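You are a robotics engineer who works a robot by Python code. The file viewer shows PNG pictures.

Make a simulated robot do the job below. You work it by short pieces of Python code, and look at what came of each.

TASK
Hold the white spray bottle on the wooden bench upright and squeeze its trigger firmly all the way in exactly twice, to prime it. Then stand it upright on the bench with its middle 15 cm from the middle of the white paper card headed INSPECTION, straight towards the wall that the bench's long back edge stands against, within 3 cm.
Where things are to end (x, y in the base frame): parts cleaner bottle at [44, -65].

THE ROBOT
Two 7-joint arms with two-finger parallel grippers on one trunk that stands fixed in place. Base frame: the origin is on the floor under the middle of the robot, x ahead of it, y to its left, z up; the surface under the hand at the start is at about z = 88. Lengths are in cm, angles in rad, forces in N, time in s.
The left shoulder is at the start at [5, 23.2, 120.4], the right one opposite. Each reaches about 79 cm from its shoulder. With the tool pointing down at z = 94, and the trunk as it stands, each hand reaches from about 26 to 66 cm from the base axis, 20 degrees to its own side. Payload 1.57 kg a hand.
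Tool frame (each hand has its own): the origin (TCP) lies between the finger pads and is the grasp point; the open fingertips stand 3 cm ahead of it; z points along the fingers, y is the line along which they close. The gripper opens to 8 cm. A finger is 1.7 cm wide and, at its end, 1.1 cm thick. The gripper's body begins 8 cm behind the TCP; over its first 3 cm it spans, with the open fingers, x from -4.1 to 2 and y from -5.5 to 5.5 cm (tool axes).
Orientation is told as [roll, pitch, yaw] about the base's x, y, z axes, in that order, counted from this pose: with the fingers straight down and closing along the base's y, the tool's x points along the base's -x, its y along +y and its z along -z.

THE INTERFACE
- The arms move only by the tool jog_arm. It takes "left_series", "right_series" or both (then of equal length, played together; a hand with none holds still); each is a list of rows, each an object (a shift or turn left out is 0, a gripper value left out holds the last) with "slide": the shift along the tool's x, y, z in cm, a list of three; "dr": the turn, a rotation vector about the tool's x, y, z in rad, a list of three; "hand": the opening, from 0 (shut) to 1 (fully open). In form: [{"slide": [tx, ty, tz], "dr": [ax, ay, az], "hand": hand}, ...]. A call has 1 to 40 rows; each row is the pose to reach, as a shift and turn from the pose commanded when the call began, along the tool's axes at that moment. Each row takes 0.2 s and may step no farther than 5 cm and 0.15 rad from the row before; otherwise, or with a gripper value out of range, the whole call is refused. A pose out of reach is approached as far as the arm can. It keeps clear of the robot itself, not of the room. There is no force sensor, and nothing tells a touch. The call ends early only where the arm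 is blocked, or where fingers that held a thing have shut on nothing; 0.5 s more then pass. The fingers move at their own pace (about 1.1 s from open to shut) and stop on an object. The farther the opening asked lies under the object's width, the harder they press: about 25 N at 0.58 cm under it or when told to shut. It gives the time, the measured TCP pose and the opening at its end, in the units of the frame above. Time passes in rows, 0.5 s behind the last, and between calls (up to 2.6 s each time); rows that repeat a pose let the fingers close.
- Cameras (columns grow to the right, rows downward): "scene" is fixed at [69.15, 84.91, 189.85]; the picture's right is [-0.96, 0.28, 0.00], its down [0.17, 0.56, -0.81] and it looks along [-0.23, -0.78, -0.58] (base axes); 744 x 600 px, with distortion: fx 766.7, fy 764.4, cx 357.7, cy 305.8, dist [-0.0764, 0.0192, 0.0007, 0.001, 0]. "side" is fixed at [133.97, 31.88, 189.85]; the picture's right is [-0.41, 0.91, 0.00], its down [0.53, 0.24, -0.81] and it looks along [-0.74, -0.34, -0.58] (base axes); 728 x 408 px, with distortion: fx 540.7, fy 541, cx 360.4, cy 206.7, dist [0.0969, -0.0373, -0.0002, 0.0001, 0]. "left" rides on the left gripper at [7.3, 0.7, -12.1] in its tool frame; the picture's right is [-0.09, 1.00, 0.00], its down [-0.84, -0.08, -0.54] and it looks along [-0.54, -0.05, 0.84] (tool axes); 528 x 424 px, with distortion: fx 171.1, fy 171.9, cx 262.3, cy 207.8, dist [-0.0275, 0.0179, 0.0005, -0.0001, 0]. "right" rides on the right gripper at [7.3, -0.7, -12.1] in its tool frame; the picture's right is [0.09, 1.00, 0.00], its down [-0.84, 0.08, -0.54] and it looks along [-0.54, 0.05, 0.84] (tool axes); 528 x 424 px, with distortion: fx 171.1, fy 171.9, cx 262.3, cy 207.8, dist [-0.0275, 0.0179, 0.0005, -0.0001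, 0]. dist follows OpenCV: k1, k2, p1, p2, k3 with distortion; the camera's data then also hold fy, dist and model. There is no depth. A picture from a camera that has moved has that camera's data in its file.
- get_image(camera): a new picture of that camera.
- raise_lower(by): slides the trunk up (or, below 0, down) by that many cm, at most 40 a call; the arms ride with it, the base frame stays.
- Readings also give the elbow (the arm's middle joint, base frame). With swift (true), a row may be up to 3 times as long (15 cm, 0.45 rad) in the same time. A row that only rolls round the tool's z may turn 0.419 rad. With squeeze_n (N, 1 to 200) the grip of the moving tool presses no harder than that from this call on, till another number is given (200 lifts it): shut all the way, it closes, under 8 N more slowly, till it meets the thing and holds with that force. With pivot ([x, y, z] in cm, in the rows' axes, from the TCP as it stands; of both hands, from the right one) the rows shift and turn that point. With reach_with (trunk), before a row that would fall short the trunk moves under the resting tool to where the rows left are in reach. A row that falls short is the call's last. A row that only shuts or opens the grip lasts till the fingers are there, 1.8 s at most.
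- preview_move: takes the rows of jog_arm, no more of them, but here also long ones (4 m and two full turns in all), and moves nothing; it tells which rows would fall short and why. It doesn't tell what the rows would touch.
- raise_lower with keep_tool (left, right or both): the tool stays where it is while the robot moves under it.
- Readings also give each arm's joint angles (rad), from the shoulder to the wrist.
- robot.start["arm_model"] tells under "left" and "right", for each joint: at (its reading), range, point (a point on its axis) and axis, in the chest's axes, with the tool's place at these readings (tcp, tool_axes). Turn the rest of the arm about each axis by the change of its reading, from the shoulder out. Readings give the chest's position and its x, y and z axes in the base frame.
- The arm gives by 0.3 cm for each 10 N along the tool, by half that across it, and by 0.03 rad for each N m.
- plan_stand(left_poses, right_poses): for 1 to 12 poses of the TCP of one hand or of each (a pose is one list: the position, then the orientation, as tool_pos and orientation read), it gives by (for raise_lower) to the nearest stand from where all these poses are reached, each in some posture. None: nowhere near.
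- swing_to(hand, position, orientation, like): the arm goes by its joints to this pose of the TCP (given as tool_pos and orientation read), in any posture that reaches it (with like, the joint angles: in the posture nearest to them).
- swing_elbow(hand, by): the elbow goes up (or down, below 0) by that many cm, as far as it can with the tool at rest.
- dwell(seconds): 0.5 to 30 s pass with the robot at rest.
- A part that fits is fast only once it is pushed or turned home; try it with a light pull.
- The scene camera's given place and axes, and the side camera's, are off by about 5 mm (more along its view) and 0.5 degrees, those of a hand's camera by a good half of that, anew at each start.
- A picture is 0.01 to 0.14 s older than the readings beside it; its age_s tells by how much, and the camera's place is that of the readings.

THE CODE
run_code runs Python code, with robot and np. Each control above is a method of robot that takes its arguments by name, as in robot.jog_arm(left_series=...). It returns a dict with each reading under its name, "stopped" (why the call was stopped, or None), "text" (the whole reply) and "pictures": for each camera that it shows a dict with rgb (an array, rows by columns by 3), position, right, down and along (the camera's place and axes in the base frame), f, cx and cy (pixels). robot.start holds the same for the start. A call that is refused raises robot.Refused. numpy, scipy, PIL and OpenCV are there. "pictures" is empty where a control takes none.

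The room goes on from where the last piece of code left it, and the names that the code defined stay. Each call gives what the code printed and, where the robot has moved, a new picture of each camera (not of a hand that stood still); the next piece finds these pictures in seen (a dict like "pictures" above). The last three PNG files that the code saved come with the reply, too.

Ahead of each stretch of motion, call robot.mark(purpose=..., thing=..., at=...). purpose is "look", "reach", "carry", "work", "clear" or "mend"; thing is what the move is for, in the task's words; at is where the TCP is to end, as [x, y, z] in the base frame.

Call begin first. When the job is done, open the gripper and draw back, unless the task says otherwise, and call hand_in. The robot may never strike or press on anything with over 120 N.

Request:
begin()

```text
The code runs in /workdir/runs/start0.
time_s: 0.0
left_tool_pos: [39.15, 33.2, 124.14]
left_orientation: [-0.001, 0.0, -0.001]
left_grip_width: 7.96
left_joint angles: [2.342, 1.009, -1.77, 1.599, -1.134, 2.011, -2.494]
left_elbow: [17.52, 47.25, 131.98]
right_tool_pos: [23.55, -33.59, 114.87]
right_orientation: [0.0, 0.0, 0.0]
right_grip_width: 7.98
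right_joint angles: [0.55, 1.876, 0.007, 2.342, -0.972, 1.773, -2.395]
right_elbow: [2.14, -51.35, 128.93]
trunk travel left (down, up): [-37.3, 7.0]
chest position: [-0.02, 0.02, 120.47]
chest axes: [[1.0, 0.0, 0.0], [0.0, 1.0, 0.0], [0.0, 0.0, 1.0]]
at 0 s; pictures: scene, right, left, side
```

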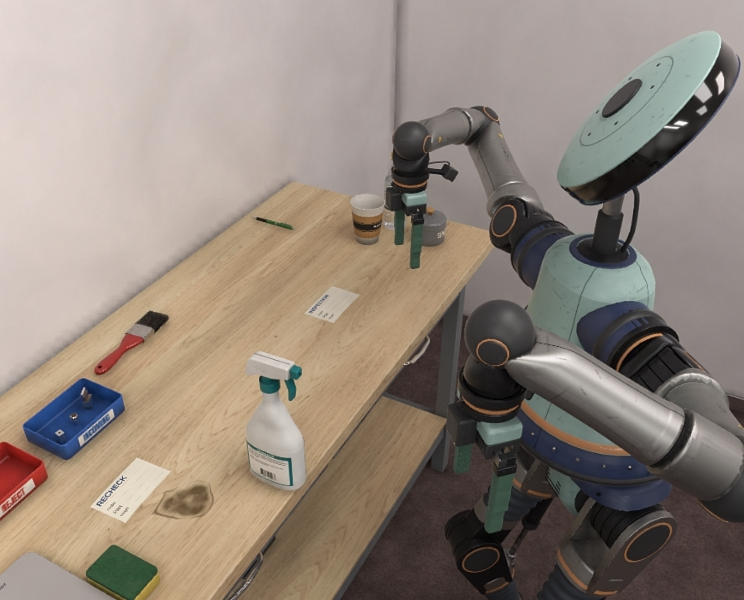

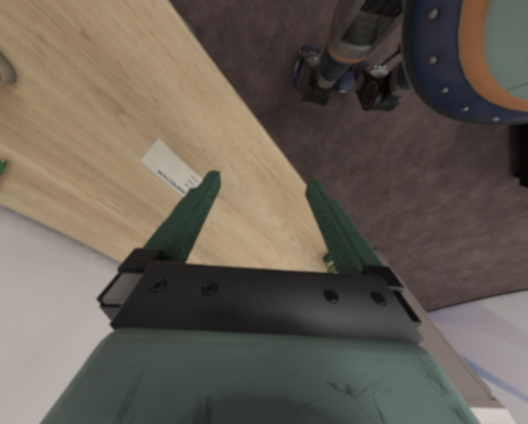

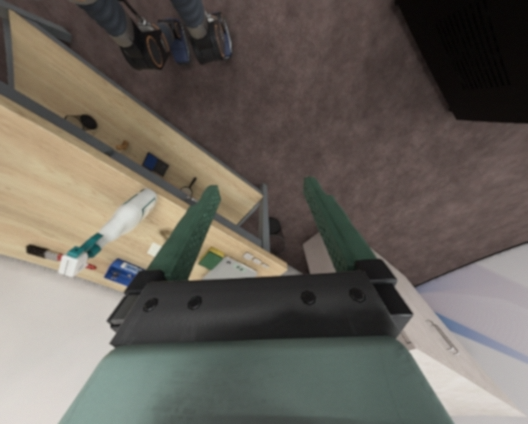

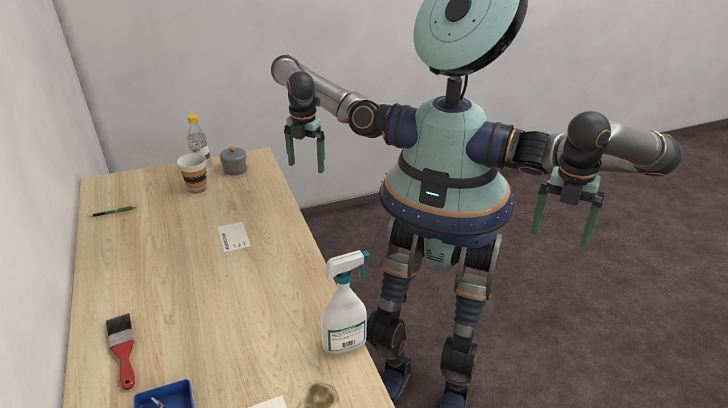

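```python
import cv2, json
from PIL import Image
S=robot.start
print(S.keys())
print(S['text'])
print(S['arm_model'])
for k,p in S['pictures'].items():
    print(k,{a:(b if a!='rgb' else b.shape) for a,b in p.items()})
def crop(p,x0,y0,x1,y1,s,name):
    im=Image.fromarray(p['rgb'][y0:y1,x0:x1]).resize(((x1-x0)*s,(y1-y0)*s),Image.BICUBIC); im.save(name)
P=S['pictures']
crop(P['scene'],220,335,330,505,6,'a.png')
crop(P['side'],300,235,390,365,8,'b.png')
crop(P['left'],40,170,180,290,7,'c.png')
```

```text
dict_keys(['stopped', 'text', 'time_s', 'left_tool_pos', 'left_orientation', 'left_grip_width', 'left_joint angles', 'left_elbow', 'right_tool_pos', 'right_orientation', 'right_grip_width', 'right_joint angles', 'right_elbow', 'trunk travel left (down, up)', 'chest position', 'chest axes', 'pictures', 'arm_model'])
time_s: 0.0
left_tool_pos: [39.15, 33.2, 124.14]
left_orientation: [-0.001, 0.0, -0.001]
left_grip_width: 7.96
left_joint angles: [2.342, 1.009, -1.77, 1.599, -1.134, 2.011, -2.494]
left_elbow: [17.52, 47.25, 131.98]
right_tool_pos: [23.55, -33.59, 114.87]
right_orientation: [0.0, 0.0, 0.0]
right_grip_width: 7.98
right_joint angles: [0.55, 1.876, 0.007, 2.342, -0.972, 1.773, -2.395]
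right_elbow: [2.14, -51.35, 128.93]
trunk travel left (down, up): [-37.3, 7.0]
chest position: [-0.02, 0.02, 120.47]
chest axes: [[1.0, 0.0, 0.0], [0.0, 1.0, 0.0], [0.0, 0.0, 1.0]]
{'left': {'at': [2.34136, 1.0088, -1.77011, 1.59837, -1.13394, 2.00992, -2.49477], 'range': [[-1.15192, 2.96706], [-0.40143, 2.56563], [-2.56563, 2.56563], [0.03491, 2.51327], [-2.86234, 2.86234], [-2.00713, 2.00713], [-3.00197, 3.00197]], 'point': [[5.0, 16.77, 0.0], [5.0, 23.21, 0.0], [8.38, 30.69, 3.28], [17.73, 47.09, 11.8], [25.12, 43.77, 16.45], [39.11, 33.2, 24.69], [39.11, 33.2, 19.19]], 'axis': [[0.0, -1.0, 0.0], [-0.6966, 0.0, 0.7175], [-0.3823, -0.8462, -0.3712], [0.5626, 0.1055, -0.82], [-0.7222, 0.5454, -0.4254], [0.6026, 0.798, 0.0001], [-0.0002, 0.0001, 1.0]], 'slides': [False, False, False, False, False, False, False], 'tcp': [39.12, 33.2, 3.69], 'tool_axes': [[-1.0, 0.0, -0.0002], [0.0, 1.0, -0.0001], [0.0002, -0.0001, -1.0]]}, 'right': {'at': [0.55048, 1.87536, 0.00698, 2.34188, -0.9725, 1.77308, -2.39372], 'range': [[-1.15192, 2.96706], [-0.40143, 2.56563], [-2.56563, 2.56563], [0.03491, 2.51327], [-2.86234, 2.86234], [-2.00713, 2.00713], [-3.00197, 3.00197]], 'point': [[5.0, -16.77, 0.0], [5.0, -23.21, 0.0], [3.61, -31.64, 2.26], [2.08, -51.3, 8.58], [9.58, -46.59, 11.52], [23.5, -33.67, 15.42], [23.5, -33.67, 9.92]], 'axis': [[0.0, -1.0, 0.0], [-0.8523, 0.0, -0.5231], [-0.1569, -0.954, 0.2556], [-0.505, 0.2999, 0.8094], [0.718, 0.6663, 0.2011], [-0.6802, 0.733, -0.0002], [0.0003, 0.0, -1.0]], 'slides': [False, False, False, False, False, False, False], 'tcp': [23.5, -33.67, -5.58], 'tool_axes': [[-1.0, -0.0003, -0.0003], [-0.0003, 1.0, 0.0], [0.0003, 0.0, -1.0]]}}
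scene {'position': array([ 69.15,  84.91, 189.85]), 'right': array([-0.959 ,  0.2833,  0.    ]), 'down': array([ 0.165 ,  0.5587, -0.8128]), 'along': array([-0.2302, -0.7795, -0.5826]), 'f': 766.7, 'cx': 357.7, 'cy': 305.8, 'fy': 764.4, 'dist': array([-0.0764,  0.0192,  0.0007,  0.001 ,  0.    ]), 'model': 'radial', 'age_s': 0.125, 'rgb': (600, 744, 3)}
right {'position': array([ 16.27, -34.34, 127.03]), 'right': array([-9.200e-02,  9.957e-01, -4.000e-04]), 'down': array([0.8366, 0.0775, 0.5422]), 'along': array([ 0.54  ,  0.0496, -0.8402]), 'f': 171.1, 'cx': 262.3, 'cy': 207.8, 'fy': 171.9, 'dist': array([-0.0275,  0.0179,  0.0005, -0.0001,  0.    ]), 'model': 'radial', 'age_s': 0.111, 'rgb': (424, 528, 3)}
left {'position': array([ 31.78,  33.86, 136.34]), 'right': array([0.0925, 0.9958, 0.0015]), 'down': array([ 0.8364, -0.0785,  0.5425]), 'along': array([ 0.5403, -0.0489, -0.8401]), 'f': 171.1, 'cx': 262.3, 'cy': 207.8, 'fy': 171.9, 'dist': array([-0.0275,  0.0179,  0.0005, -0.0001,  0.    ]), 'model': 'radial', 'age_s': 0.132, 'rgb': (424, 528, 3)}
side {'position': array([133.97,  31.88, 189.85]), 'right': array([-0.4134,  0.9106,  0.    ]), 'down': array([ 0.5293,  0.2403, -0.8137]), 'along': array([-0.7409, -0.3364, -0.5813]), 'f': 540.7, 'cx': 360.4, 'cy': 206.7, 'fy': 541.0, 'dist': array([ 0.0969, -0.0373, -0.0002,  0.0001,  0.    ]), 'model': 'radial', 'age_s': 0.1, 'rgb': (408, 728, 3)}
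at 0 s; pictures: a.png, b.png, c.png
```

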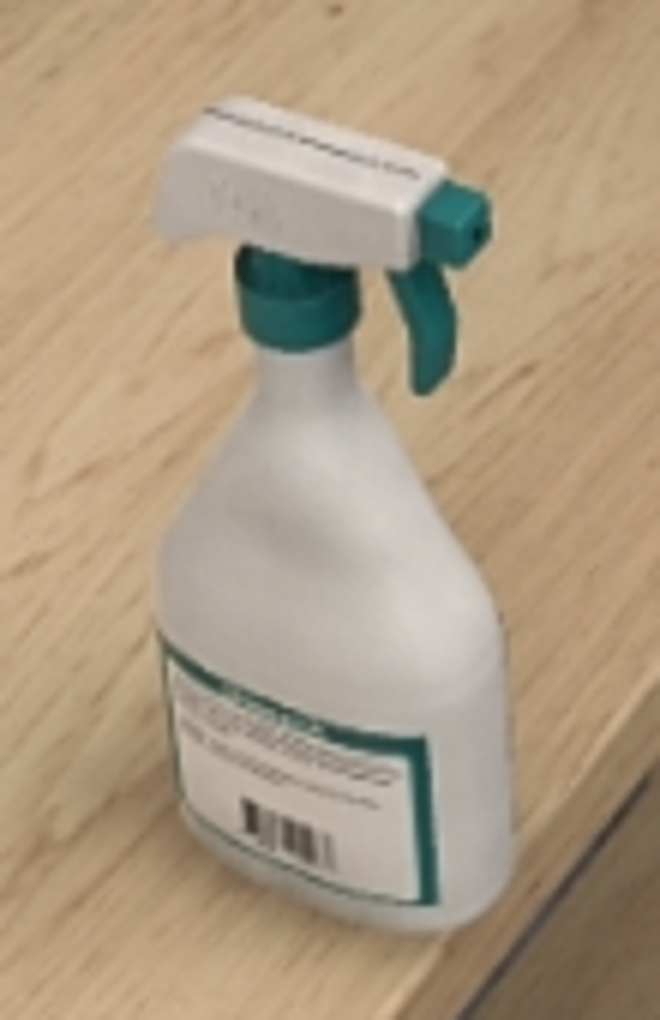

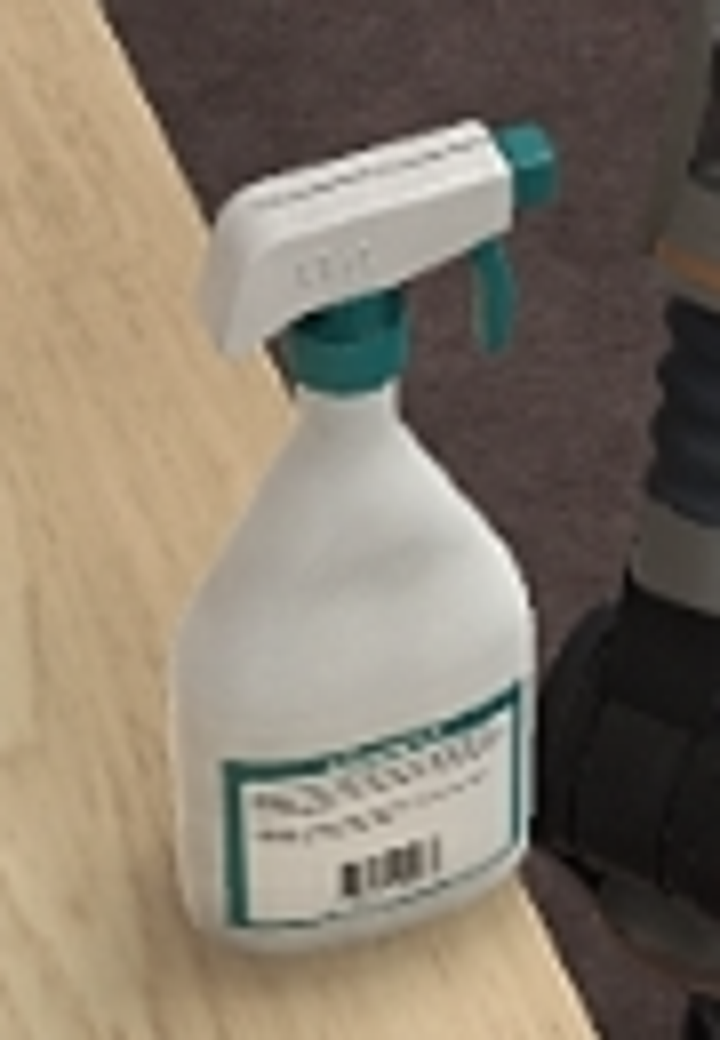

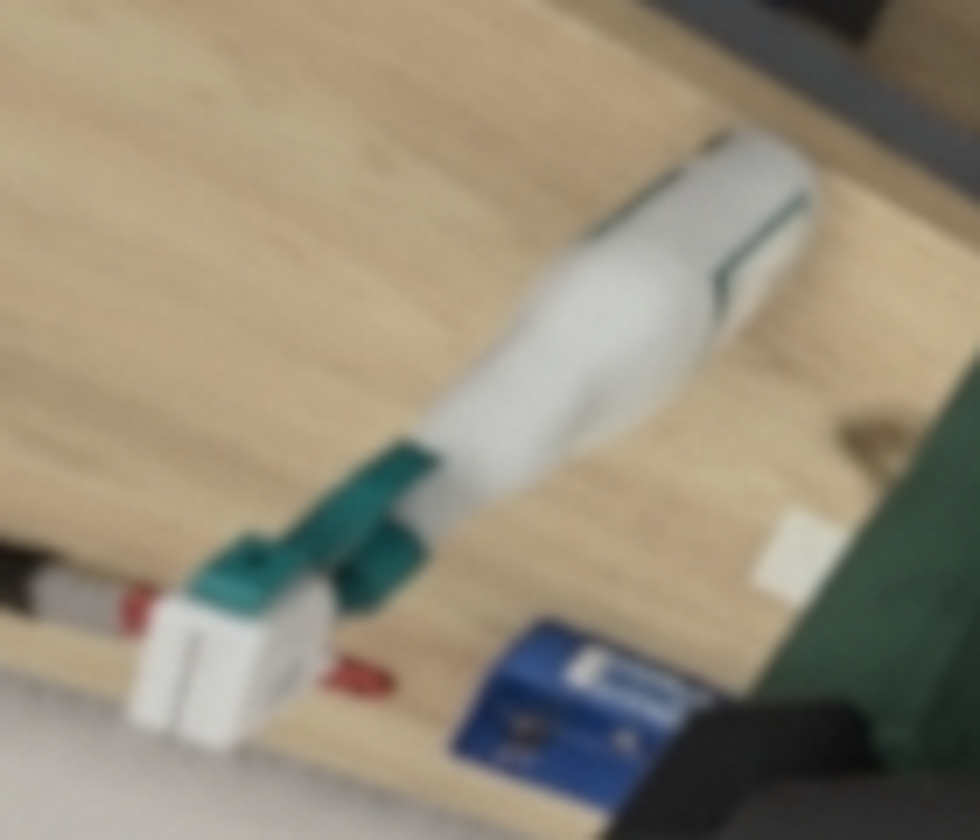

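```python
from scipy.spatial.transform import Rotation as Rot
np.set_printoptions(precision=2,suppress=True)
def KD(p): return np.array([[p['f'],0,p['cx']],[0,p['fy'],p['cy']],[0,0,1.]]),np.array(p['dist'],float)
def Rc(p): return np.array([p['right'],p['down'],p['along']])
def ray(p,u,v):
    K,D=KD(p); n=cv2.undistortPointsIter(np.array([[[u,v]]],float),K,D,None,None,(3,100,1e-9))[0,0]
    d=Rc(p).T@np.array([n[0],n[1],1]); return np.array(p['position']),d/np.linalg.norm(d)
def proj(p,X):
    X=np.atleast_2d(np.array(X,float)); K,D=KD(p); c=(X-p['position'])@Rc(p).T
    return cv2.projectPoints(c,np.zeros(3),np.zeros(3),K,D)[0][:,0]
def onz(p,u,v,z):
    o,d=ray(p,u,v); return o+d*(z-o[2])/d[2]
def tri(*obs):
    A=np.zeros((3,3));b=np.zeros(3);rs=[]
    for p,u,v in obs:
        o,d=ray(p,u,v);M=np.eye(3)-np.outer(d,d);A+=M;b+=M@o;rs.append((o,M))
    X=np.linalg.solve(A,b);return X,np.array([np.linalg.norm(M@(X-o)) for o,M in rs])
a=lambda u,v:(P['scene'],220+(u+.5)/6-.5,335+(v+.5)/6-.5)
b=lambda u,v:(P['side'],300+(u+.5)/8-.5,235+(v+.5)/8-.5)
c=lambda u,v:(P['left'],40+(u+.5)/7-.5,170+(v+.5)/7-.5)
print('trig tip',tri(a(424,393),b(494,350),c(424,450)),tri(a(424,393),b(494,350)))
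print('seam front',tri(a(422,175),b(482,143),c(197,632)),tri(a(422,175),b(482,143)))
print('seam rear',tri(a(205,110),b(255,203),c(172,730)),tri(a(205,110),b(255,203)))
print('nozzle',tri(a(480,233),c(255,553)))
print('collar',tri(a(298,295),b(347,343)))
crop(P['scene'],290,270,375,335,10,'a.png')
crop(P['side'],200,210,270,265,12,'b.png')
crop(P['right'],125,120,225,220,8,'c.png')
```

```text
trig tip (array([ 53.81,  -4.31, 107.46]), array([0.39, 0.13, 0.28])) (array([ 53.89,  -4.17, 107.43]), array([0.25, 0.25]))
seam front (array([ 53.63,  -4.57, 114.64]), array([0.33, 0.21, 0.15])) (array([ 53.45,  -4.74, 114.35]), array([0.24, 0.24]))
seam rear (array([ 58.17,  -9.17, 114.23]), array([0.37, 0.34, 0.06])) (array([ 58.26,  -9.06, 114.36]), array([0.35, 0.35]))
nozzle (array([ 52.36,  -3.3 , 113.26]), array([0.19, 0.19]))
collar (array([ 56.55,  -7.37, 108.77]), array([0.21, 0.21]))
at 0 s; pictures: a.png, b.png, c.png
```

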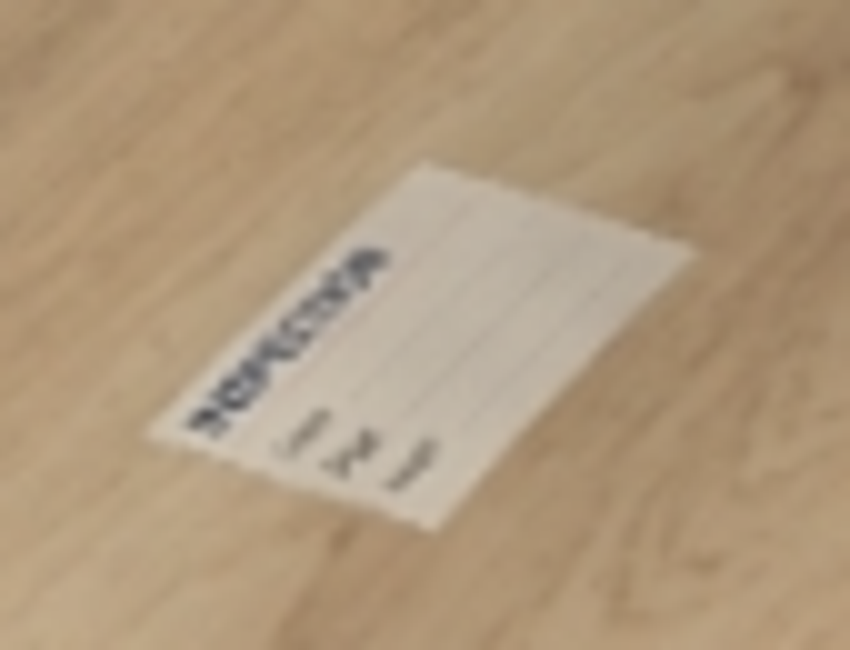

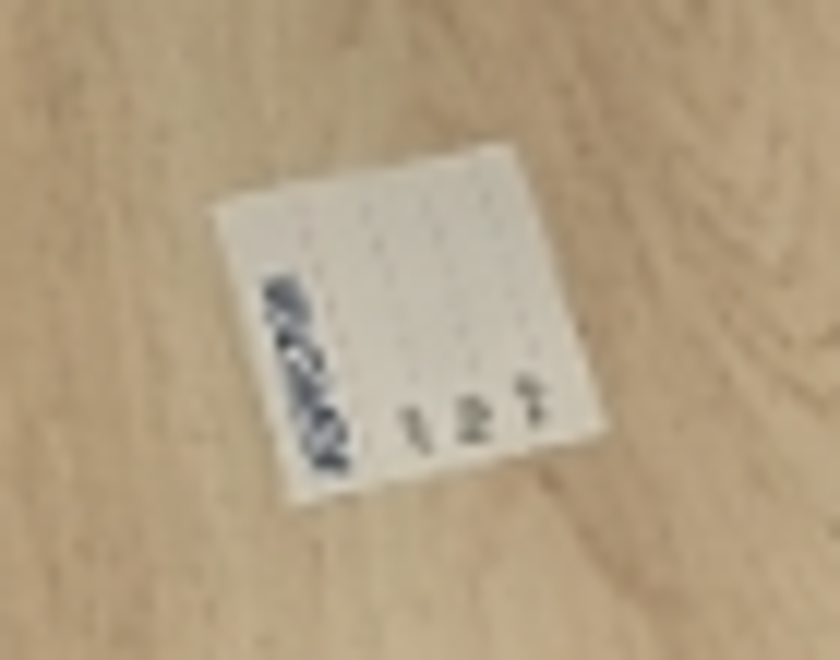

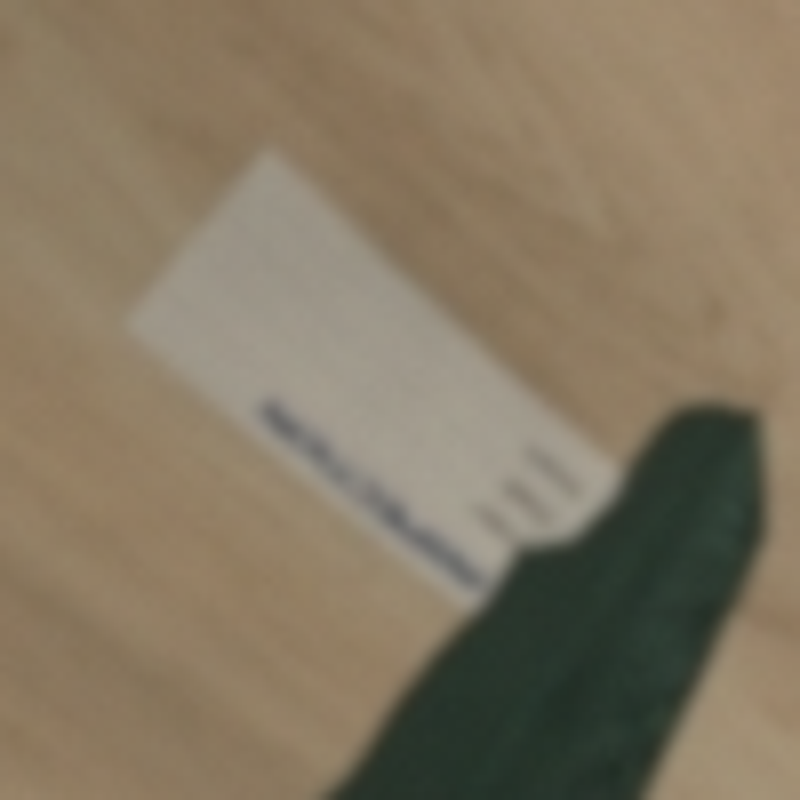

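```python
def mk(p,x0,y0,s): return lambda u,v:(p,x0+(u+.5)/s-.5,y0+(v+.5)/s-.5)
a2=mk(P['scene'],290,270,10);b2=mk(P['side'],200,210,12);c2=mk(P['right'],125,120,8)
cs=[tri(a2(422,160),b2(212,205),c2(122,323)),tri(a2(700,250),b2(510,143),c2(270,145)),tri(a2(435,532),b2(610,430)),tri(a2(143,435),b2(292,505))]
for x in cs: print(x)
C=np.mean([x[0] for x in cs],0);print(C)
z=88
for nm,pts in dict(back_scene=[(P['scene'],292,182),(P['scene'],0,396)],back_side=[(P['side'],81,178),(P['side'],63,405)],front_side=[(P['side'],270,148),(P['side'],394,405)],front_scene=[(P['scene'],490,240),(P['scene'],212,598)]).items():
    q=[onz(*x,z) for x in pts]; d=q[1]-q[0];print(nm,q,np.degrees(np.arctan2(d[1],d[0])))
print('corner',tri((P['scene'],292,182),(P['side'],81,178)))
print('cup top',tri((P['scene'],367,202),(P['side'],191,160)))
print('cup base',onz(P['scene'],367,238,88),onz(P['side'],196,186,88))
print('pen',onz(P['scene'],256,218,88),onz(P['scene'],292,228,88))
print('pot',onz(P['side'],235,168,88), 'bottle',onz(P['side'],202,168,88))
print('brush',onz(P['scene'],160,318,88),onz(P['scene'],98,370,88))
```

```text
(array([ 31.58, -62.75,  87.03]), array([0.5 , 0.64, 0.49]))
(array([ 26.18, -57.3 ,  86.97]), array([0.56, 0.71, 0.64]))
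(array([ 35.46, -48.14,  87.54]), array([0.55, 0.55]))
(array([ 40.89, -53.52,  87.54]), array([0.52, 0.52]))
[ 33.53 -55.43  87.27]
back_scene [array([  29.69, -117.33,   88.  ]), array([105.91, -41.95,  88.  ])] 44.68294047859085
back_side [array([  28.29, -120.97,   88.  ]), array([ 94.99, -54.27,  88.  ])] 44.99985569809955
front_side [array([-16.58, -74.24,  88.  ]), array([67.16,  9.38, 88.  ])] 44.96026514247244
front_scene [array([-12.41, -69.87,  88.  ]), array([71.26, 14.81, 88.  ])] 45.34235436714504
corner (array([  28.98, -120.01,   87.62]), array([0.9, 0.9]))
cup top (array([ 17.48, -81.3 ,  98.5 ]), array([0.67, 0.67]))
cup base [ 17.97 -79.83  88.  ] [ 16.23 -82.85  88.  ]
pen [ 43.82 -98.72  88.  ] [ 35.58 -90.53  88.  ]
pot [  1.03 -77.77  88.  ] bottle [  5.91 -88.34  88.  ]
brush [ 72.77 -59.42  88.  ] [ 86.65 -44.71  88.  ]
at 0 s; pictures: none, as the robot has not moved
```

```python
from scipy.optimize import least_squares
AM=S['arm_model']; CH=np.array(S['chest position'])
def fk(h,q,ch=None,full=False):
    ch=CH if ch is None else ch
    m=AM[h];R=np.eye(3);t=np.zeros(3);pts=[]
    for i in range(7):
        p=np.array(m['point'][i]);ax=np.array(m['axis'][i]);ax=ax/np.linalg.norm(ax)
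        pts.append(R@p+t+ch)
        Ri=Rot.from_rotvec(ax*(q[i]-m['at'][i])).as_matrix()
        t=R@(p-Ri@p)+t;R=R@Ri
    X=R@np.array(m['tcp'])+t+ch;A=R@np.array(m['tool_axes']).T
    return (X,A,np.array(pts)) if full else (X,A)
R0=np.diag([-1.,1,-1])
def o2R(o): return Rot.from_euler('xyz',o).as_matrix()@R0
def R2o(R): return Rot.from_matrix(R@R0.T).as_euler('xyz')
def Rh(yaw,pitch,up=True):
    y,p=np.radians([yaw,pitch]); z=np.array([np.cos(y)*np.cos(p),np.sin(y)*np.cos(p),-np.sin(p)])
    yy=np.array([-np.sin(y),np.cos(y),0])*(-1 if up else 1); return np.array([np.cross(yy,z),yy,z]).T
def ik(h,X,R,q0,ch=None,w=0.02):
    rg=np.array(AM[h]['range'])
    def f(q):
        x,A=fk(h,q,ch); return np.r_[x-X,20*Rot.from_matrix(A@R.T).as_rotvec(),w*(q-q0)]
    r=least_squares(f,np.clip(q0,rg[:,0]+.011,rg[:,1]-.011),bounds=(rg[:,0]+.01,rg[:,1]-.01),max_nfev=60)
    return r.x,np.linalg.norm(r.fun[:6])
def marg(h,q):
    rg=np.array(AM[h]['range']);return np.minimum(q-rg[:,0],rg[:,1]-q).min()
# bottle outline in its own mid plane
ax0=np.array([56.55,-7.37,0]); nd=np.array([-.7071,.7071,0]); sd=np.array([.7071,.7071,0])
def onplane(o,n=sd,p0=ax0):
    oo,d=ray(*o);X=oo+d*((p0-oo)@n)/(d@n);return np.array([(X-ax0)@nd,(X-ax0)@sd,X[2]])
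for nm,o in dict(tipa=a(424,393),tipb=b(494,350),ta1=a(455,330),ta2=a(440,270),tb1=b(513,290),tb2=b(503,240),noz=a(480,233),rear=a(155,230),rearb=b(215,340)).items(): print(nm,onplane(o))
for nm,x in dict(TL=tri(a(158,628),b(223,760)),TR=tri(a(426,738),b(522,680),c(712,275)),BR=tri(a(438,905),b(522,842),c(808,195)),BL=tri(a(180,815),b(228,928)),bar=tri(a(285,835),b(388,868))).items():
    X=x[0];print(nm,x,(X-ax0)@nd,(X-ax0)@sd)
```

```text
tipa [  3.77   0.   106.62]
tipb [  4.2   0.  107.4]
ta1 [  4.9    0.   109.35]
ta2 [  4.55   0.   111.28]
tb1 [  4.75   0.   109.44]
tb2 [  4.46   0.   111.35]
noz [  5.86   0.   113.09]
rear [ -4.71   0.   108.83]
rearb [ -3.76  -0.   110.39]
TL (array([61.08, -9.25, 95.87]), array([0.35, 0.35])) -4.529109277188049 1.872074125677709
TR (array([54.83, -2.8 , 95.95]), array([0.23, 0.26, 0.06])) 4.451296970911699 2.0120043833010186
BR (array([54.93, -2.64, 89.21]), array([0.18, 0.34, 0.18])) 4.495632260890425 2.2001551719417853
BL (array([61.  , -9.31, 88.33]), array([0.58, 0.58])) -4.520534212908855 1.7792070366344213
bar (array([58.56, -5.37, 90.56]), array([0.33, 0.33])) -0.009476476370125267 2.8310176163395258
at 0 s; pictures: none, as the robot has not moved
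```

```python
def rect(p,o,e1,e2,r1,r2,s=36,name=None,step=1):
    u=np.arange(r1[0],r1[1],1/s);v=np.arange(r2[1],r2[0],-1/s)
    U,V=np.meshgrid(u,v);X=o+U[...,None]*e1+V[...,None]*e2
    m=proj(p,X.reshape(-1,3)).reshape(U.shape+(2,)).astype(np.float32)
    im=cv2.remap(np.ascontiguousarray(p['rgb']),m[...,0],m[...,1],cv2.INTER_CUBIC);ov=im.copy()
    for k in range(int(np.ceil(r1[0])),int(r1[1])+1,step):
        x=int((k-r1[0])*s);cv2.line(ov,(x,0),(x,im.shape[0]),(255,0,0) if k==0 else (0,0,255),1)
    for k in range(int(np.ceil(r2[0])),int(r2[1])+1,step):
        y=int((r2[1]-k)*s);cv2.line(ov,(0,y),(im.shape[1],y),(255,0,0) if k==0 else (0,0,255),1)
    im=cv2.addWeighted(im,.75,ov,.25,0)
    for k in range(int(np.ceil(r1[0])),int(r1[1])+1,step): cv2.putText(im,str(k),(int((k-r1[0])*s)+1,12),0,.4,(255,255,0),1)
    for k in range(int(np.ceil(r2[0])),int(r2[1])+1,step): cv2.putText(im,str(k),(1,int((r2[1]-k)*s)-2),0,.4,(255,255,0),1)
    if name: Image.fromarray(im).save(name)
    return im
ez=np.array([0,0,1.])
ims=[rect(P[k],ax0,nd,ez,(-8,8),(84,118),s=28) for k in('scene','side')]+[rect(P['left'],ax0,sd,ez,(-6,6),(84,118),s=28)]
Image.fromarray(np.hstack(ims)).save('a.png')
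rng=np.random.default_rng(0)
def sols(h,X,R,n=14,ch=None):
    rg=np.array(AM[h]['range']);out=[]
    for i in range(n):
        q,e=ik(h,np.array(X,float),R,rng.uniform(rg[:,0],rg[:,1]),ch)
        if e<.1: out.append(q)
    return sorted(out,key=lambda q:-marg(h,q))
for pitch in (0,15,30):
  for up in (True,False):
    s=sols('right',[56,-6.9,96],Rh(-45,pitch,up))
    print(pitch,up,len(s))
    for q in s[:4]: print('   ',q,round(marg('right',q),2),fk('right',q,full=True)[2][3])
```

```text
0 True 8
    [ 0.77 -0.2  -1.19  0.93  2.24  1.8   1.68] 0.2 [ 25.4  -15.44 100.62]
    [ 0.82 -0.19 -1.29  0.93 -0.79 -1.84 -1.42] 0.16 [ 26.33 -15.86 101.45]
    [ 0.61 -0.3  -0.85  0.93 -1.29 -1.64 -1.55] 0.1 [ 21.98 -13.09  98.56]
    [ 0.61 -0.3  -0.85  0.93 -1.29 -1.63 -1.55] 0.1 [ 21.95 -13.06  98.55]
0 False 8
    [ 0.73 -0.22 -1.1   0.93 -1.   -1.77  1.65] 0.18 [ 24.55 -14.97  99.96]
    [ 0.62 -0.29 -0.88  0.93 -1.26 -1.65  1.6 ] 0.11 [ 22.26 -13.32  98.67]
    [ 1.3  -0.27 -2.2   0.93  0.39 -1.94  2.22] 0.06 [ 31.61 -13.85 111.83]
    [ 1.26 -0.24 -2.12  0.93  0.28 -1.96  2.17] 0.05 [ 31.49 -14.46 110.87]
15 True 7
    [ 0.78 -0.17 -1.08  1.1   2.42  1.82  1.56] 0.18 [ 25.92 -16.4  100.81]
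    [ 0.82 -0.16 -1.14  1.1  -0.64 -1.85 -1.55] 0.16 [ 26.61 -16.85 101.41]
    [ 0.83 -0.15 -1.16  1.1  -0.62 -1.86 -1.54] 0.15 [ 26.8  -16.96 101.59]
    [ 0.92 -0.12 -1.3   1.1   2.7   1.91  1.69] 0.1 [ 28.39 -17.79 103.32]
15 False 11
    [ 1.48 -0.22 -2.2   1.1   0.73 -1.82  2.29] 0.18 [ 33.13 -15.09 116.8 ]
    [ 0.69 -0.23 -0.92  1.1  -0.9  -1.75  1.48] 0.17 [ 24.03 -14.96  99.48]
    [ 0.65 -0.26 -0.84  1.1  -1.   -1.7   1.45] 0.14 [ 22.98 -14.04  98.94]
    [ 0.61 -0.3  -0.77  1.1  -1.08 -1.66  1.42] 0.11 [ 22.15 -13.25  98.62]
30 True 8
    [ 1.55 -0.11 -2.06  1.21 -2.28  1.72  2.22] 0.29 [ 34.01 -18.08 118.95]
    [ 0.76 -0.2  -0.87  1.21  2.52  1.82  1.4 ] 0.18 [ 25.6  -15.83 100.67]
    [ 1.3  -0.03 -1.68  1.21 -2.73  1.88  2.  ] 0.12 [ 33.17 -20.19 112.26]
    [ 0.63 -0.33 -0.63  1.21  2.23  1.69  1.27] 0.07 [ 22.53 -12.47  99.3 ]
30 False 10
    [ 1.57 -0.13 -2.1   1.21 -2.24  1.7  -0.9 ] 0.27 [ 33.98 -17.77 119.52]
    [ 1.67 -0.19 -2.25  1.21 -2.07  1.6  -0.84] 0.21 [ 33.6  -16.11 121.93]
    [ 1.4  -0.05 -1.83  1.21 -2.55  1.83 -1.05] 0.18 [ 33.76 -19.68 114.92]
    [ 1.35 -0.04 -1.77  1.21 -2.62  1.86 -1.09] 0.15 [ 33.55 -19.95 113.78]
at 0 s; pictures: a.png
```

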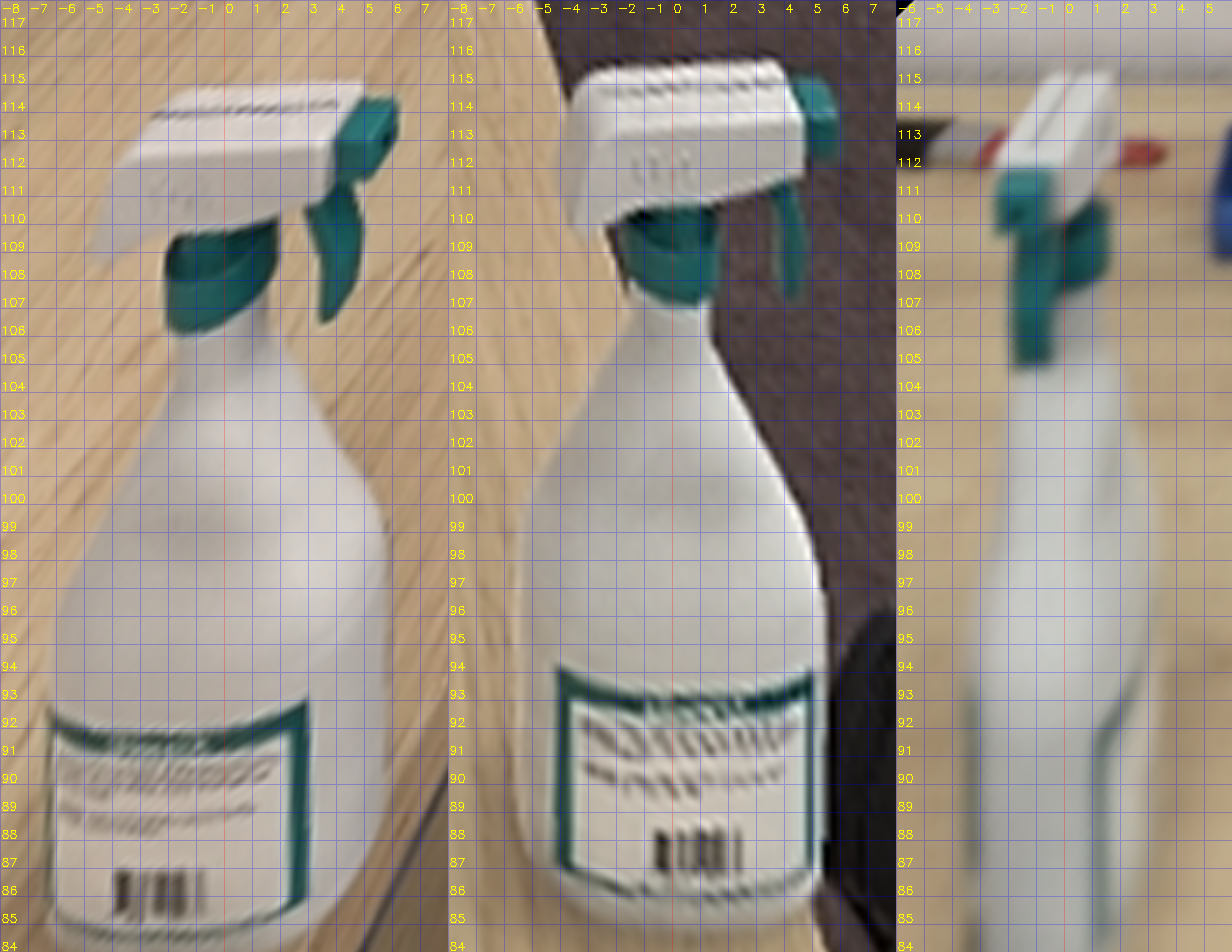

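```python
def dirv(a): a=np.radians(a); return np.array([np.cos(a),np.sin(a),0])
def Rr(noz,tilt): return Rh(noz+180,90-tilt,False)     # right hand, camera on the nozzle side
cmd={h:(np.array(S[h+'_tool_pos']),o2R(S[h+'_orientation'])) for h in('left','right')}
def row(h,X,R,g=None):
    X0,A=cmd[h];r=dict(slide=[float(v) for v in A.T@(np.array(X)-X0)],dr=[float(v) for v in Rot.from_matrix(A.T@R).as_rotvec()])
    if g is not None:r['hand']=float(g)
    return r
for tilt in (10,15,20,25):
  for dz in (0,7):
    print('tilt',tilt,'dz',dz)
    q=np.array(S['right_joint angles'])
    for nm,X,noz in [('pre',[55,-5.8,121],135),('pick',[56.4,-7.2,114],135),('sq',[48,-18,118],55),('mid',[46,-42,118],95),('pl+',[44,-65,118],130),('pl',[44,-65,114],130)]:
        q,e=ik('right',np.array(X,float),Rr(noz,tilt),q,CH+dz*ez);print('  ',nm,q,round(e,2),round(marg('right',q),2))
tilt=20
ser=[row('right',X,Rr(noz,tilt)) for X,noz in [([55,-5.8,121],135),([56.4,-7.2,114],135),([56.4,-7.2,118],135),([48,-18,118],55),([44,-65,118],130),([44,-65,114],130)]]
print(robot.preview_move(right_series=ser)['text'])
ser=[row('left',np.array([48,-18,112])-d*dirv(-35),Rh(-35,0,False)) for d in (9,0)]
print(robot.preview_move(left_series=ser)['text'])
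```

```text
tilt 10 dz 0
   pre [-1.14  2.56  1.57  1.57 -1.4   1.47 -1.37] 10.32 0.01
   pick [-1.14  2.56  1.39  1.59 -1.41  1.33 -1.39] 9.28 0.01
   sq [-1.14  2.56  1.53  1.43 -1.26  1.89 -0.09] 2.75 0.01
   mid [-1.06  2.14  1.44  1.39 -1.53  1.96 -1.32] 0.0 0.05
   pl+ [-1.02  2.09  1.34  0.6  -1.7   1.77 -2.78] 0.0 0.13
   pl [-1.08  2.    1.34  0.75 -1.67  1.7  -2.71] 0.0 0.07
tilt 10 dz 7
   pre [-1.14  2.56  1.41  1.63 -1.41  1.33 -1.34] 9.49 0.01
   pick [-1.14  2.56  1.22  1.65 -1.42  1.15 -1.35] 9.34 0.01
   sq [-1.14  2.56  1.32  1.51 -1.24  1.69 -0.08] 2.01 0.01
   mid [-1.06  2.07  1.23  1.51 -1.5   1.75 -1.26] 0.0 0.1
   pl+ [-1.07  1.96  1.2   0.82 -1.58  1.61 -2.67] 0.0 0.08
   pl [-1.14  1.91  1.18  0.89 -1.56  1.52 -2.63] 0.0 0.01
tilt 15 dz 0
   pre [-1.13  2.56  1.57  1.62 -1.48  1.48 -1.35] 10.5 0.01
   pick [-1.14  2.56  1.4   1.63 -1.49  1.34 -1.35] 9.44 0.01
   sq [-1.14  2.56  1.52  1.44 -1.27  1.92 -0.09] 3.96 0.01
   mid [-1.04  2.15  1.4   1.44 -1.58  1.97 -1.29] 0.0 0.04
   pl+ [-0.98  1.99  1.34  0.82 -1.74  1.72 -2.68] 0.0 0.17
   pl [-1.05  1.91  1.33  0.93 -1.72  1.65 -2.62] 0.0 0.1
tilt 15 dz 7
   pre [-1.14  2.56  1.41  1.67 -1.49  1.34 -1.31] 9.71 0.01
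   pick [-1.14  2.56  1.22  1.69 -1.51  1.17 -1.3 ] 9.54 0.01
   sq [-1.14  2.56  1.32  1.52 -1.24  1.73 -0.08] 3.25 0.01
   mid [-1.04  2.09  1.19  1.56 -1.56  1.76 -1.22] 0.0 0.11
   pl+ [-1.02  1.88  1.18  0.99 -1.65  1.55 -2.58] 0.0 0.14
   pl [-1.09  1.84  1.15  1.05 -1.63  1.46 -2.55] 0.0 0.06
tilt 20 dz 0
   pre [-1.13  2.56  1.57  1.66 -1.55  1.49 -1.33] 10.7 0.01
   pick [-1.14  2.56  1.4   1.67 -1.57  1.36 -1.32] 9.64 0.01
   sq [-1.14  2.56  1.51  1.45 -1.27  1.96 -0.08] 5.16 0.01
   mid [-1.03  2.16  1.36  1.48 -1.64  1.97 -1.26] 0.0 0.04
   pl+ [-0.95  1.91  1.33  0.99 -1.79  1.67 -2.6 ] 0.0 0.2
   pl [-1.02  1.84  1.31  1.08 -1.78  1.59 -2.54] 0.0 0.14
tilt 20 dz 7
   pre [-1.14  2.56  1.42  1.72 -1.57  1.36 -1.28] 9.97 0.01
   pick [-1.14  2.56  1.23  1.73 -1.59  1.18 -1.26] 9.8 0.01
   sq [-1.14  2.56  1.31  1.53 -1.25  1.76 -0.07] 4.49 0.01
   mid [-1.02  2.12  1.16  1.6  -1.62  1.77 -1.18] 0.0 0.13
   pl+ [-0.97  1.81  1.15  1.13 -1.73  1.5  -2.51] 0.0 0.18
   pl [-1.04  1.77  1.12  1.18 -1.72  1.4  -2.47] 0.0 0.11
tilt 25 dz 0
   pre [-1.13  2.56  1.57  1.7  -1.63  1.5  -1.32] 10.92 0.01
   pick [-1.14  2.56  1.4   1.71 -1.65  1.37 -1.29] 9.89 0.01
   sq [-1.14  2.56  1.5   1.47 -1.28  1.99 -0.08] 6.35 0.01
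   mid [-0.99  2.18  1.29  1.53 -1.67  1.97 -1.23] 0.0 0.04
   pl+ [-0.9   1.84  1.28  1.13 -1.84  1.62 -2.53] 0.0 0.25
   pl [-0.96  1.78  1.25  1.21 -1.83  1.53 -2.48] 0.0 0.19
tilt 25 dz 7
   pre [-1.14  2.56  1.42  1.76 -1.64  1.37 -1.25] 10.26 0.01
   pick [-1.14  2.56  1.23  1.77 -1.68  1.2  -1.22] 10.1 0.01
   sq [-1.14  2.56  1.31  1.54 -1.26  1.8  -0.07] 5.72 0.01
   mid [-1.01  2.14  1.12  1.64 -1.67  1.78 -1.13] 0.0 0.14
   pl+ [-0.93  1.75  1.13  1.25 -1.81  1.45 -2.44] 0.0 0.22
   pl [-1.    1.72  1.09  1.29 -1.81  1.35 -2.4 ] 0.0 0.15
right hand would fall short: row 1, 2, 3, 4, 5 (row 1: joint 2 at its end (1 is at the shoulder); short by 14.9 cm and 0.297 rad; another posture of the arm reaches the last pose; with reach_with the robot looks for a place from which the rows are in reach)
left hand would fall short: row 1, 2 (row 1: the arm would meet the robot's body; short by 3.5 cm and 0.122 rad; another posture of the arm reaches the last pose; with reach_with the robot looks for a place from which the rows are in reach)
at 0 s; pictures: scene, side
```

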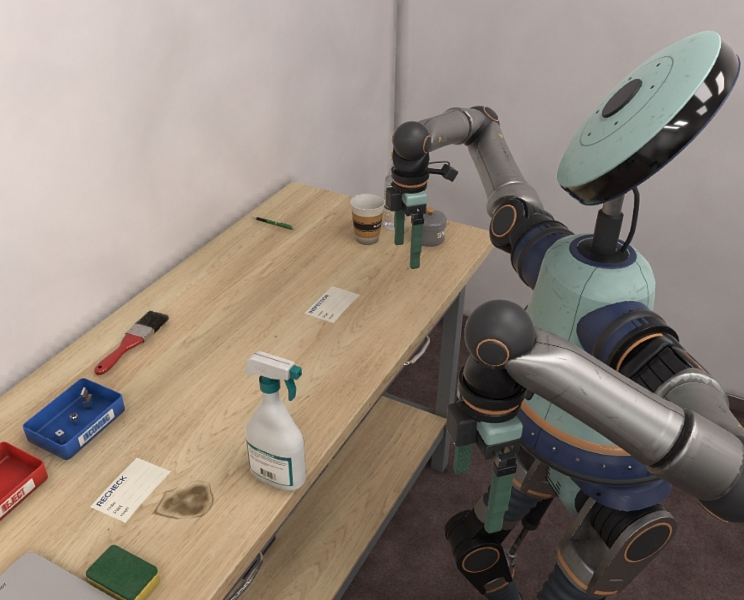

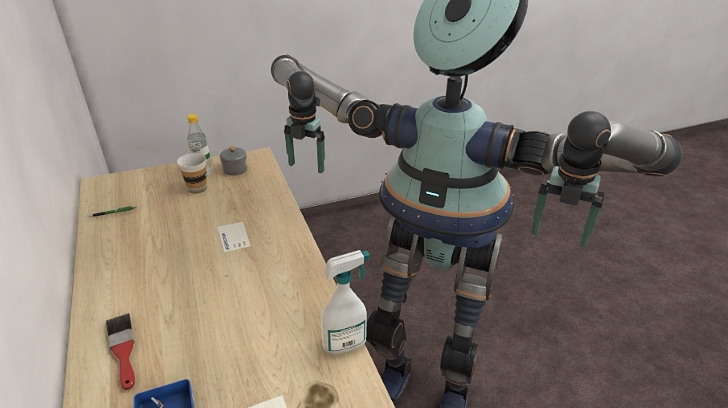

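```python
def best(h,X,R,q0,ch=None):
    rg=np.array(AM[h]['range']);mid=rg.mean(1);hw=(rg[:,1]-rg[:,0])/2
    def f(q):
        x,A=fk(h,q,ch); return np.r_[x-X,20*Rot.from_matrix(A@R.T).as_rotvec(),0.02*(q-q0),0.15*((q-mid)/hw)**4]
    r=least_squares(f,np.clip(q0,rg[:,0]+.011,rg[:,1]-.011),bounds=(rg[:,0]+.01,rg[:,1]-.01),max_nfev=150)
    return r.x,np.linalg.norm(r.fun[:6])
for tilt in (10,15,20,25,35):
  for dz in (0,7):
    print('tilt',tilt,'dz',dz)
    q=np.array([2.,0.3,-1.6,1.,-1.5,1.8,-1.3])
    for nm,X,noz in [('pre',[54.5,-5.3,120],135),('pick',[56.4,-7.2,114],135),('sq',[49,-17,117],55),('mid',[46,-42,117],95),('pl+',[44,-65,117],130),('pl',[44,-65,114],130)]:
        q,e=best('right',np.array(X,float),Rr(noz,tilt),q,CH+dz*ez);print('  ',nm,q,round(e,2),round(marg('right',q),2),fk('right',q,CH+dz*ez,True)[2][3])
```

```text
tilt 10 dz 0
   pre [ 2.11 -0.02 -1.9   0.79 -1.14  1.73 -1.62] 0.0 0.28 [ 30.58 -20.84 134.98]
   pick [ 1.99  0.06 -1.88  0.88 -1.25  1.63 -1.6 ] 0.0 0.38 [ 32.2  -23.09 131.88]
   sq [ 2.19  0.35 -2.05  1.2  -0.99  1.75 -0.25] 0.0 0.26 [ 28.54 -31.5  136.2 ]
   mid [ 2.29  0.98 -2.05  1.41 -1.39  1.81 -1.33] 0.0 0.2 [ 19.06 -46.68 131.47]
   pl+ [ 2.14  1.07 -1.87  0.64 -1.65  1.74 -2.76] 0.0 0.24 [ 18.57 -48.16 128.42]
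   pl [ 2.07  1.14 -1.83  0.75 -1.66  1.7  -2.71] 0.0 0.3 [ 17.51 -49.17 126.72]
tilt 10 dz 7
   pre [ 1.99  0.07 -1.86  0.99 -1.25  1.61 -1.5 ] 0.0 0.4 [ 32.15 -23.28 139.  ]
   pick [ 1.85  0.12 -1.84  1.   -1.39  1.54 -1.51] 0.0 0.47 [ 33.46 -24.66 135.1 ]
   sq [ 2.04  0.41 -1.99  1.33 -1.13  1.65 -0.16] 0.0 0.35 [ 30.05 -33.28 139.33]
   mid [ 2.09  1.07 -1.95  1.53 -1.5   1.72 -1.26] 0.0 0.29 [ 19.01 -48.16 134.61]
   pl+ [ 1.96  1.21 -1.77  0.84 -1.66  1.63 -2.66] 0.0 0.34 [ 16.51 -50.02 131.74]
   pl [ 1.85  1.24 -1.72  0.89 -1.66  1.57 -2.64] 0.0 0.37 [ 15.99 -50.42 130.36]
tilt 15 dz 0
   pre [ 2.13 -0.01 -1.9   0.86 -1.2   1.7  -1.57] 0.0 0.3 [ 30.31 -20.93 135.46]
   pick [ 2.    0.06 -1.89  0.95 -1.32  1.62 -1.54] 0.0 0.39 [ 32.03 -23.13 132.29]
   sq [ 2.19  0.27 -2.11  1.12 -0.96  1.81 -0.28] 0.0 0.2 [ 29.04 -29.38 136.41]
   mid [ 2.3   0.96 -2.07  1.46 -1.45  1.82 -1.29] 0.0 0.19 [ 19.23 -46.38 131.89]
   pl+ [ 2.16  1.17 -1.84  0.85 -1.72  1.7  -2.66] 0.0 0.31 [ 16.18 -49.62 127.36]
   pl [ 2.07  1.23 -1.79  0.93 -1.73  1.65 -2.62] 0.0 0.35 [ 15.37 -50.32 125.7 ]
tilt 15 dz 7
   pre [ 2.01  0.06 -1.88  1.05 -1.32  1.6  -1.44] 0.0 0.41 [ 31.98 -23.06 139.4 ]
   pick [ 1.86  0.11 -1.85  1.06 -1.46  1.54 -1.44] 0.0 0.47 [ 33.37 -24.5  135.43]
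   sq [ 2.05  0.34 -2.04  1.25 -1.09  1.71 -0.18] 0.0 0.3 [ 30.61 -31.21 139.72]
   mid [ 2.11  1.05 -1.98  1.57 -1.56  1.73 -1.21] 0.0 0.28 [ 19.36 -47.83 135.03]
   pl+ [ 1.95  1.29 -1.73  1.01 -1.74  1.58 -2.58] 0.0 0.42 [ 14.49 -50.92 130.88]
   pl [ 1.83  1.32 -1.66  1.05 -1.74  1.52 -2.55] 0.0 0.45 [ 14.02 -51.21 129.63]
tilt 20 dz 0
   pre [ 2.14 -0.01 -1.91  0.93 -1.26  1.69 -1.52] 0.0 0.32 [ 30.06 -20.88 135.85]
   pick [ 2.02  0.06 -1.9   1.01 -1.39  1.61 -1.48] 0.0 0.4 [ 31.87 -23.03 132.63]
   sq [ 2.18  0.19 -2.16  1.04 -0.94  1.87 -0.32] 0.0 0.14 [ 29.55 -27.27 136.32]
   mid [ 2.31  0.94 -2.1   1.5  -1.5   1.82 -1.25] 0.0 0.19 [ 19.45 -46.03 132.31]
   pl+ [ 2.16  1.26 -1.79  1.01 -1.8   1.66 -2.58] 0.0 0.35 [ 14.38 -50.58 126.17]
   pl [ 2.05  1.31 -1.73  1.08 -1.81  1.61 -2.55] 0.0 0.39 [ 13.65 -51.1  124.61]
tilt 20 dz 7
   pre [ 2.02  0.05 -1.89  1.1  -1.38  1.6  -1.39] 0.0 0.41 [ 31.82 -22.73 139.74]
   pick [ 1.87  0.1  -1.87  1.12 -1.52  1.54 -1.38] 0.0 0.47 [ 33.3  -24.21 135.72]
   sq [ 2.05  0.26 -2.1   1.17 -1.06  1.76 -0.22] 0.0 0.24 [ 31.12 -29.1  139.83]
   mid [ 2.12  1.03 -2.02  1.61 -1.62  1.74 -1.16] 0.0 0.27 [ 19.76 -47.45 135.47]
   pl+ [ 1.91  1.36 -1.67  1.15 -1.81  1.53 -2.51] 0.0 0.48 [ 12.78 -51.54 130.01]
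   pl [ 1.78  1.38 -1.6   1.18 -1.81  1.47 -2.48] 0.0 0.52 [ 12.31 -51.74 128.92]
tilt 25 dz 0
   pre [ 2.16 -0.02 -1.92  0.99 -1.33  1.68 -1.47] 0.0 0.33 [ 29.84 -20.71 136.18]
   pick [ 2.03  0.05 -1.91  1.07 -1.45  1.6  -1.42] 0.0 0.4 [ 31.74 -22.8  132.91]
   sq [ 2.16  0.12 -2.21  0.96 -0.93  1.94 -0.36] 0.0 0.07 [ 30.05 -25.19 135.91]
   mid [ 2.32  0.92 -2.13  1.55 -1.55  1.83 -1.21] 0.0 0.18 [ 19.72 -45.62 132.74]
   pl+ [ 2.13  1.32 -1.73  1.15 -1.88  1.62 -2.52] 0.0 0.39 [ 12.88 -51.27 124.98]
   pl [ 2.    1.37 -1.66  1.21 -1.89  1.57 -2.49] 0.0 0.44 [ 12.15 -51.65 123.56]
tilt 25 dz 7
   pre [ 2.03  0.03 -1.91  1.15 -1.44  1.6  -1.33] 0.0 0.41 [ 31.68 -22.3  140.03]
   pick [ 1.88  0.08 -1.89  1.16 -1.59  1.54 -1.32] 0.0 0.47 [ 33.24 -23.79 135.96]
   sq [ 2.04  0.19 -2.15  1.09 -1.04  1.83 -0.25] 0.0 0.18 [ 31.6  -26.99 139.64]
   mid [ 2.13  1.   -2.05  1.65 -1.67  1.75 -1.12] 0.0 0.25 [ 20.23 -47.   135.93]
   pl+ [ 1.86  1.42 -1.62  1.27 -1.88  1.48 -2.45] 0.0 0.53 [ 11.26 -51.98 129.23]
   pl [ 1.7   1.44 -1.53  1.29 -1.89  1.41 -2.42] 0.0 0.59 [ 10.78 -52.12 128.31]
tilt 35 dz 0
   pre [ 2.18 -0.04 -1.95  1.1  -1.45  1.68 -1.37] 0.0 0.33 [ 29.47 -20.1  136.65]
   pick [ 2.05  0.02 -1.95  1.17 -1.58  1.61 -1.32] 0.0 0.4 [ 31.53 -22.02 133.31]
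   sq [ 2.17 -0.09 -2.56  0.78 -0.73  2.   -0.54] 0.03 0.01 [ 30.1  -19.41 135.5 ]
   mid [ 2.34  0.87 -2.19  1.62 -1.65  1.84 -1.13] 0.0 0.16 [ 20.4  -44.62 133.67]
   pl+ [ 2.01  1.44 -1.6   1.38 -2.02  1.53 -2.41] 0.0 0.47 [ 10.28 -52.13 122.9 ]
   pl [ 1.84  1.48 -1.5   1.43 -2.03  1.47 -2.38] 0.0 0.54 [  9.49 -52.33 121.84]
tilt 35 dz 7
   pre [ 2.05 -0.01 -1.95  1.22 -1.56  1.62 -1.23] 0.0 0.39 [ 31.43 -21.16 140.42]
   pick [ 1.9   0.04 -1.94  1.24 -1.72  1.57 -1.21] 0.0 0.44 [ 33.15 -22.64 136.26]
   sq [ 1.99  0.04 -2.25  0.91 -1.02  1.96 -0.34] 0.0 0.05 [ 32.43 -22.9  138.32]
   mid [ 2.15  0.93 -2.13  1.71 -1.77  1.79 -1.03] 0.0 0.22 [ 21.35 -45.88 136.88]
   pl+ [ 1.71  1.52 -1.49  1.47 -2.03  1.37 -2.32] 0.0 0.64 [  8.54 -52.48 128.11]
   pl [ 1.48  1.53 -1.35  1.49 -2.04  1.29 -2.28] 0.0 0.72 [  8.1  -52.54 127.61]
at 0 s; pictures: none, as the robot has not moved
```

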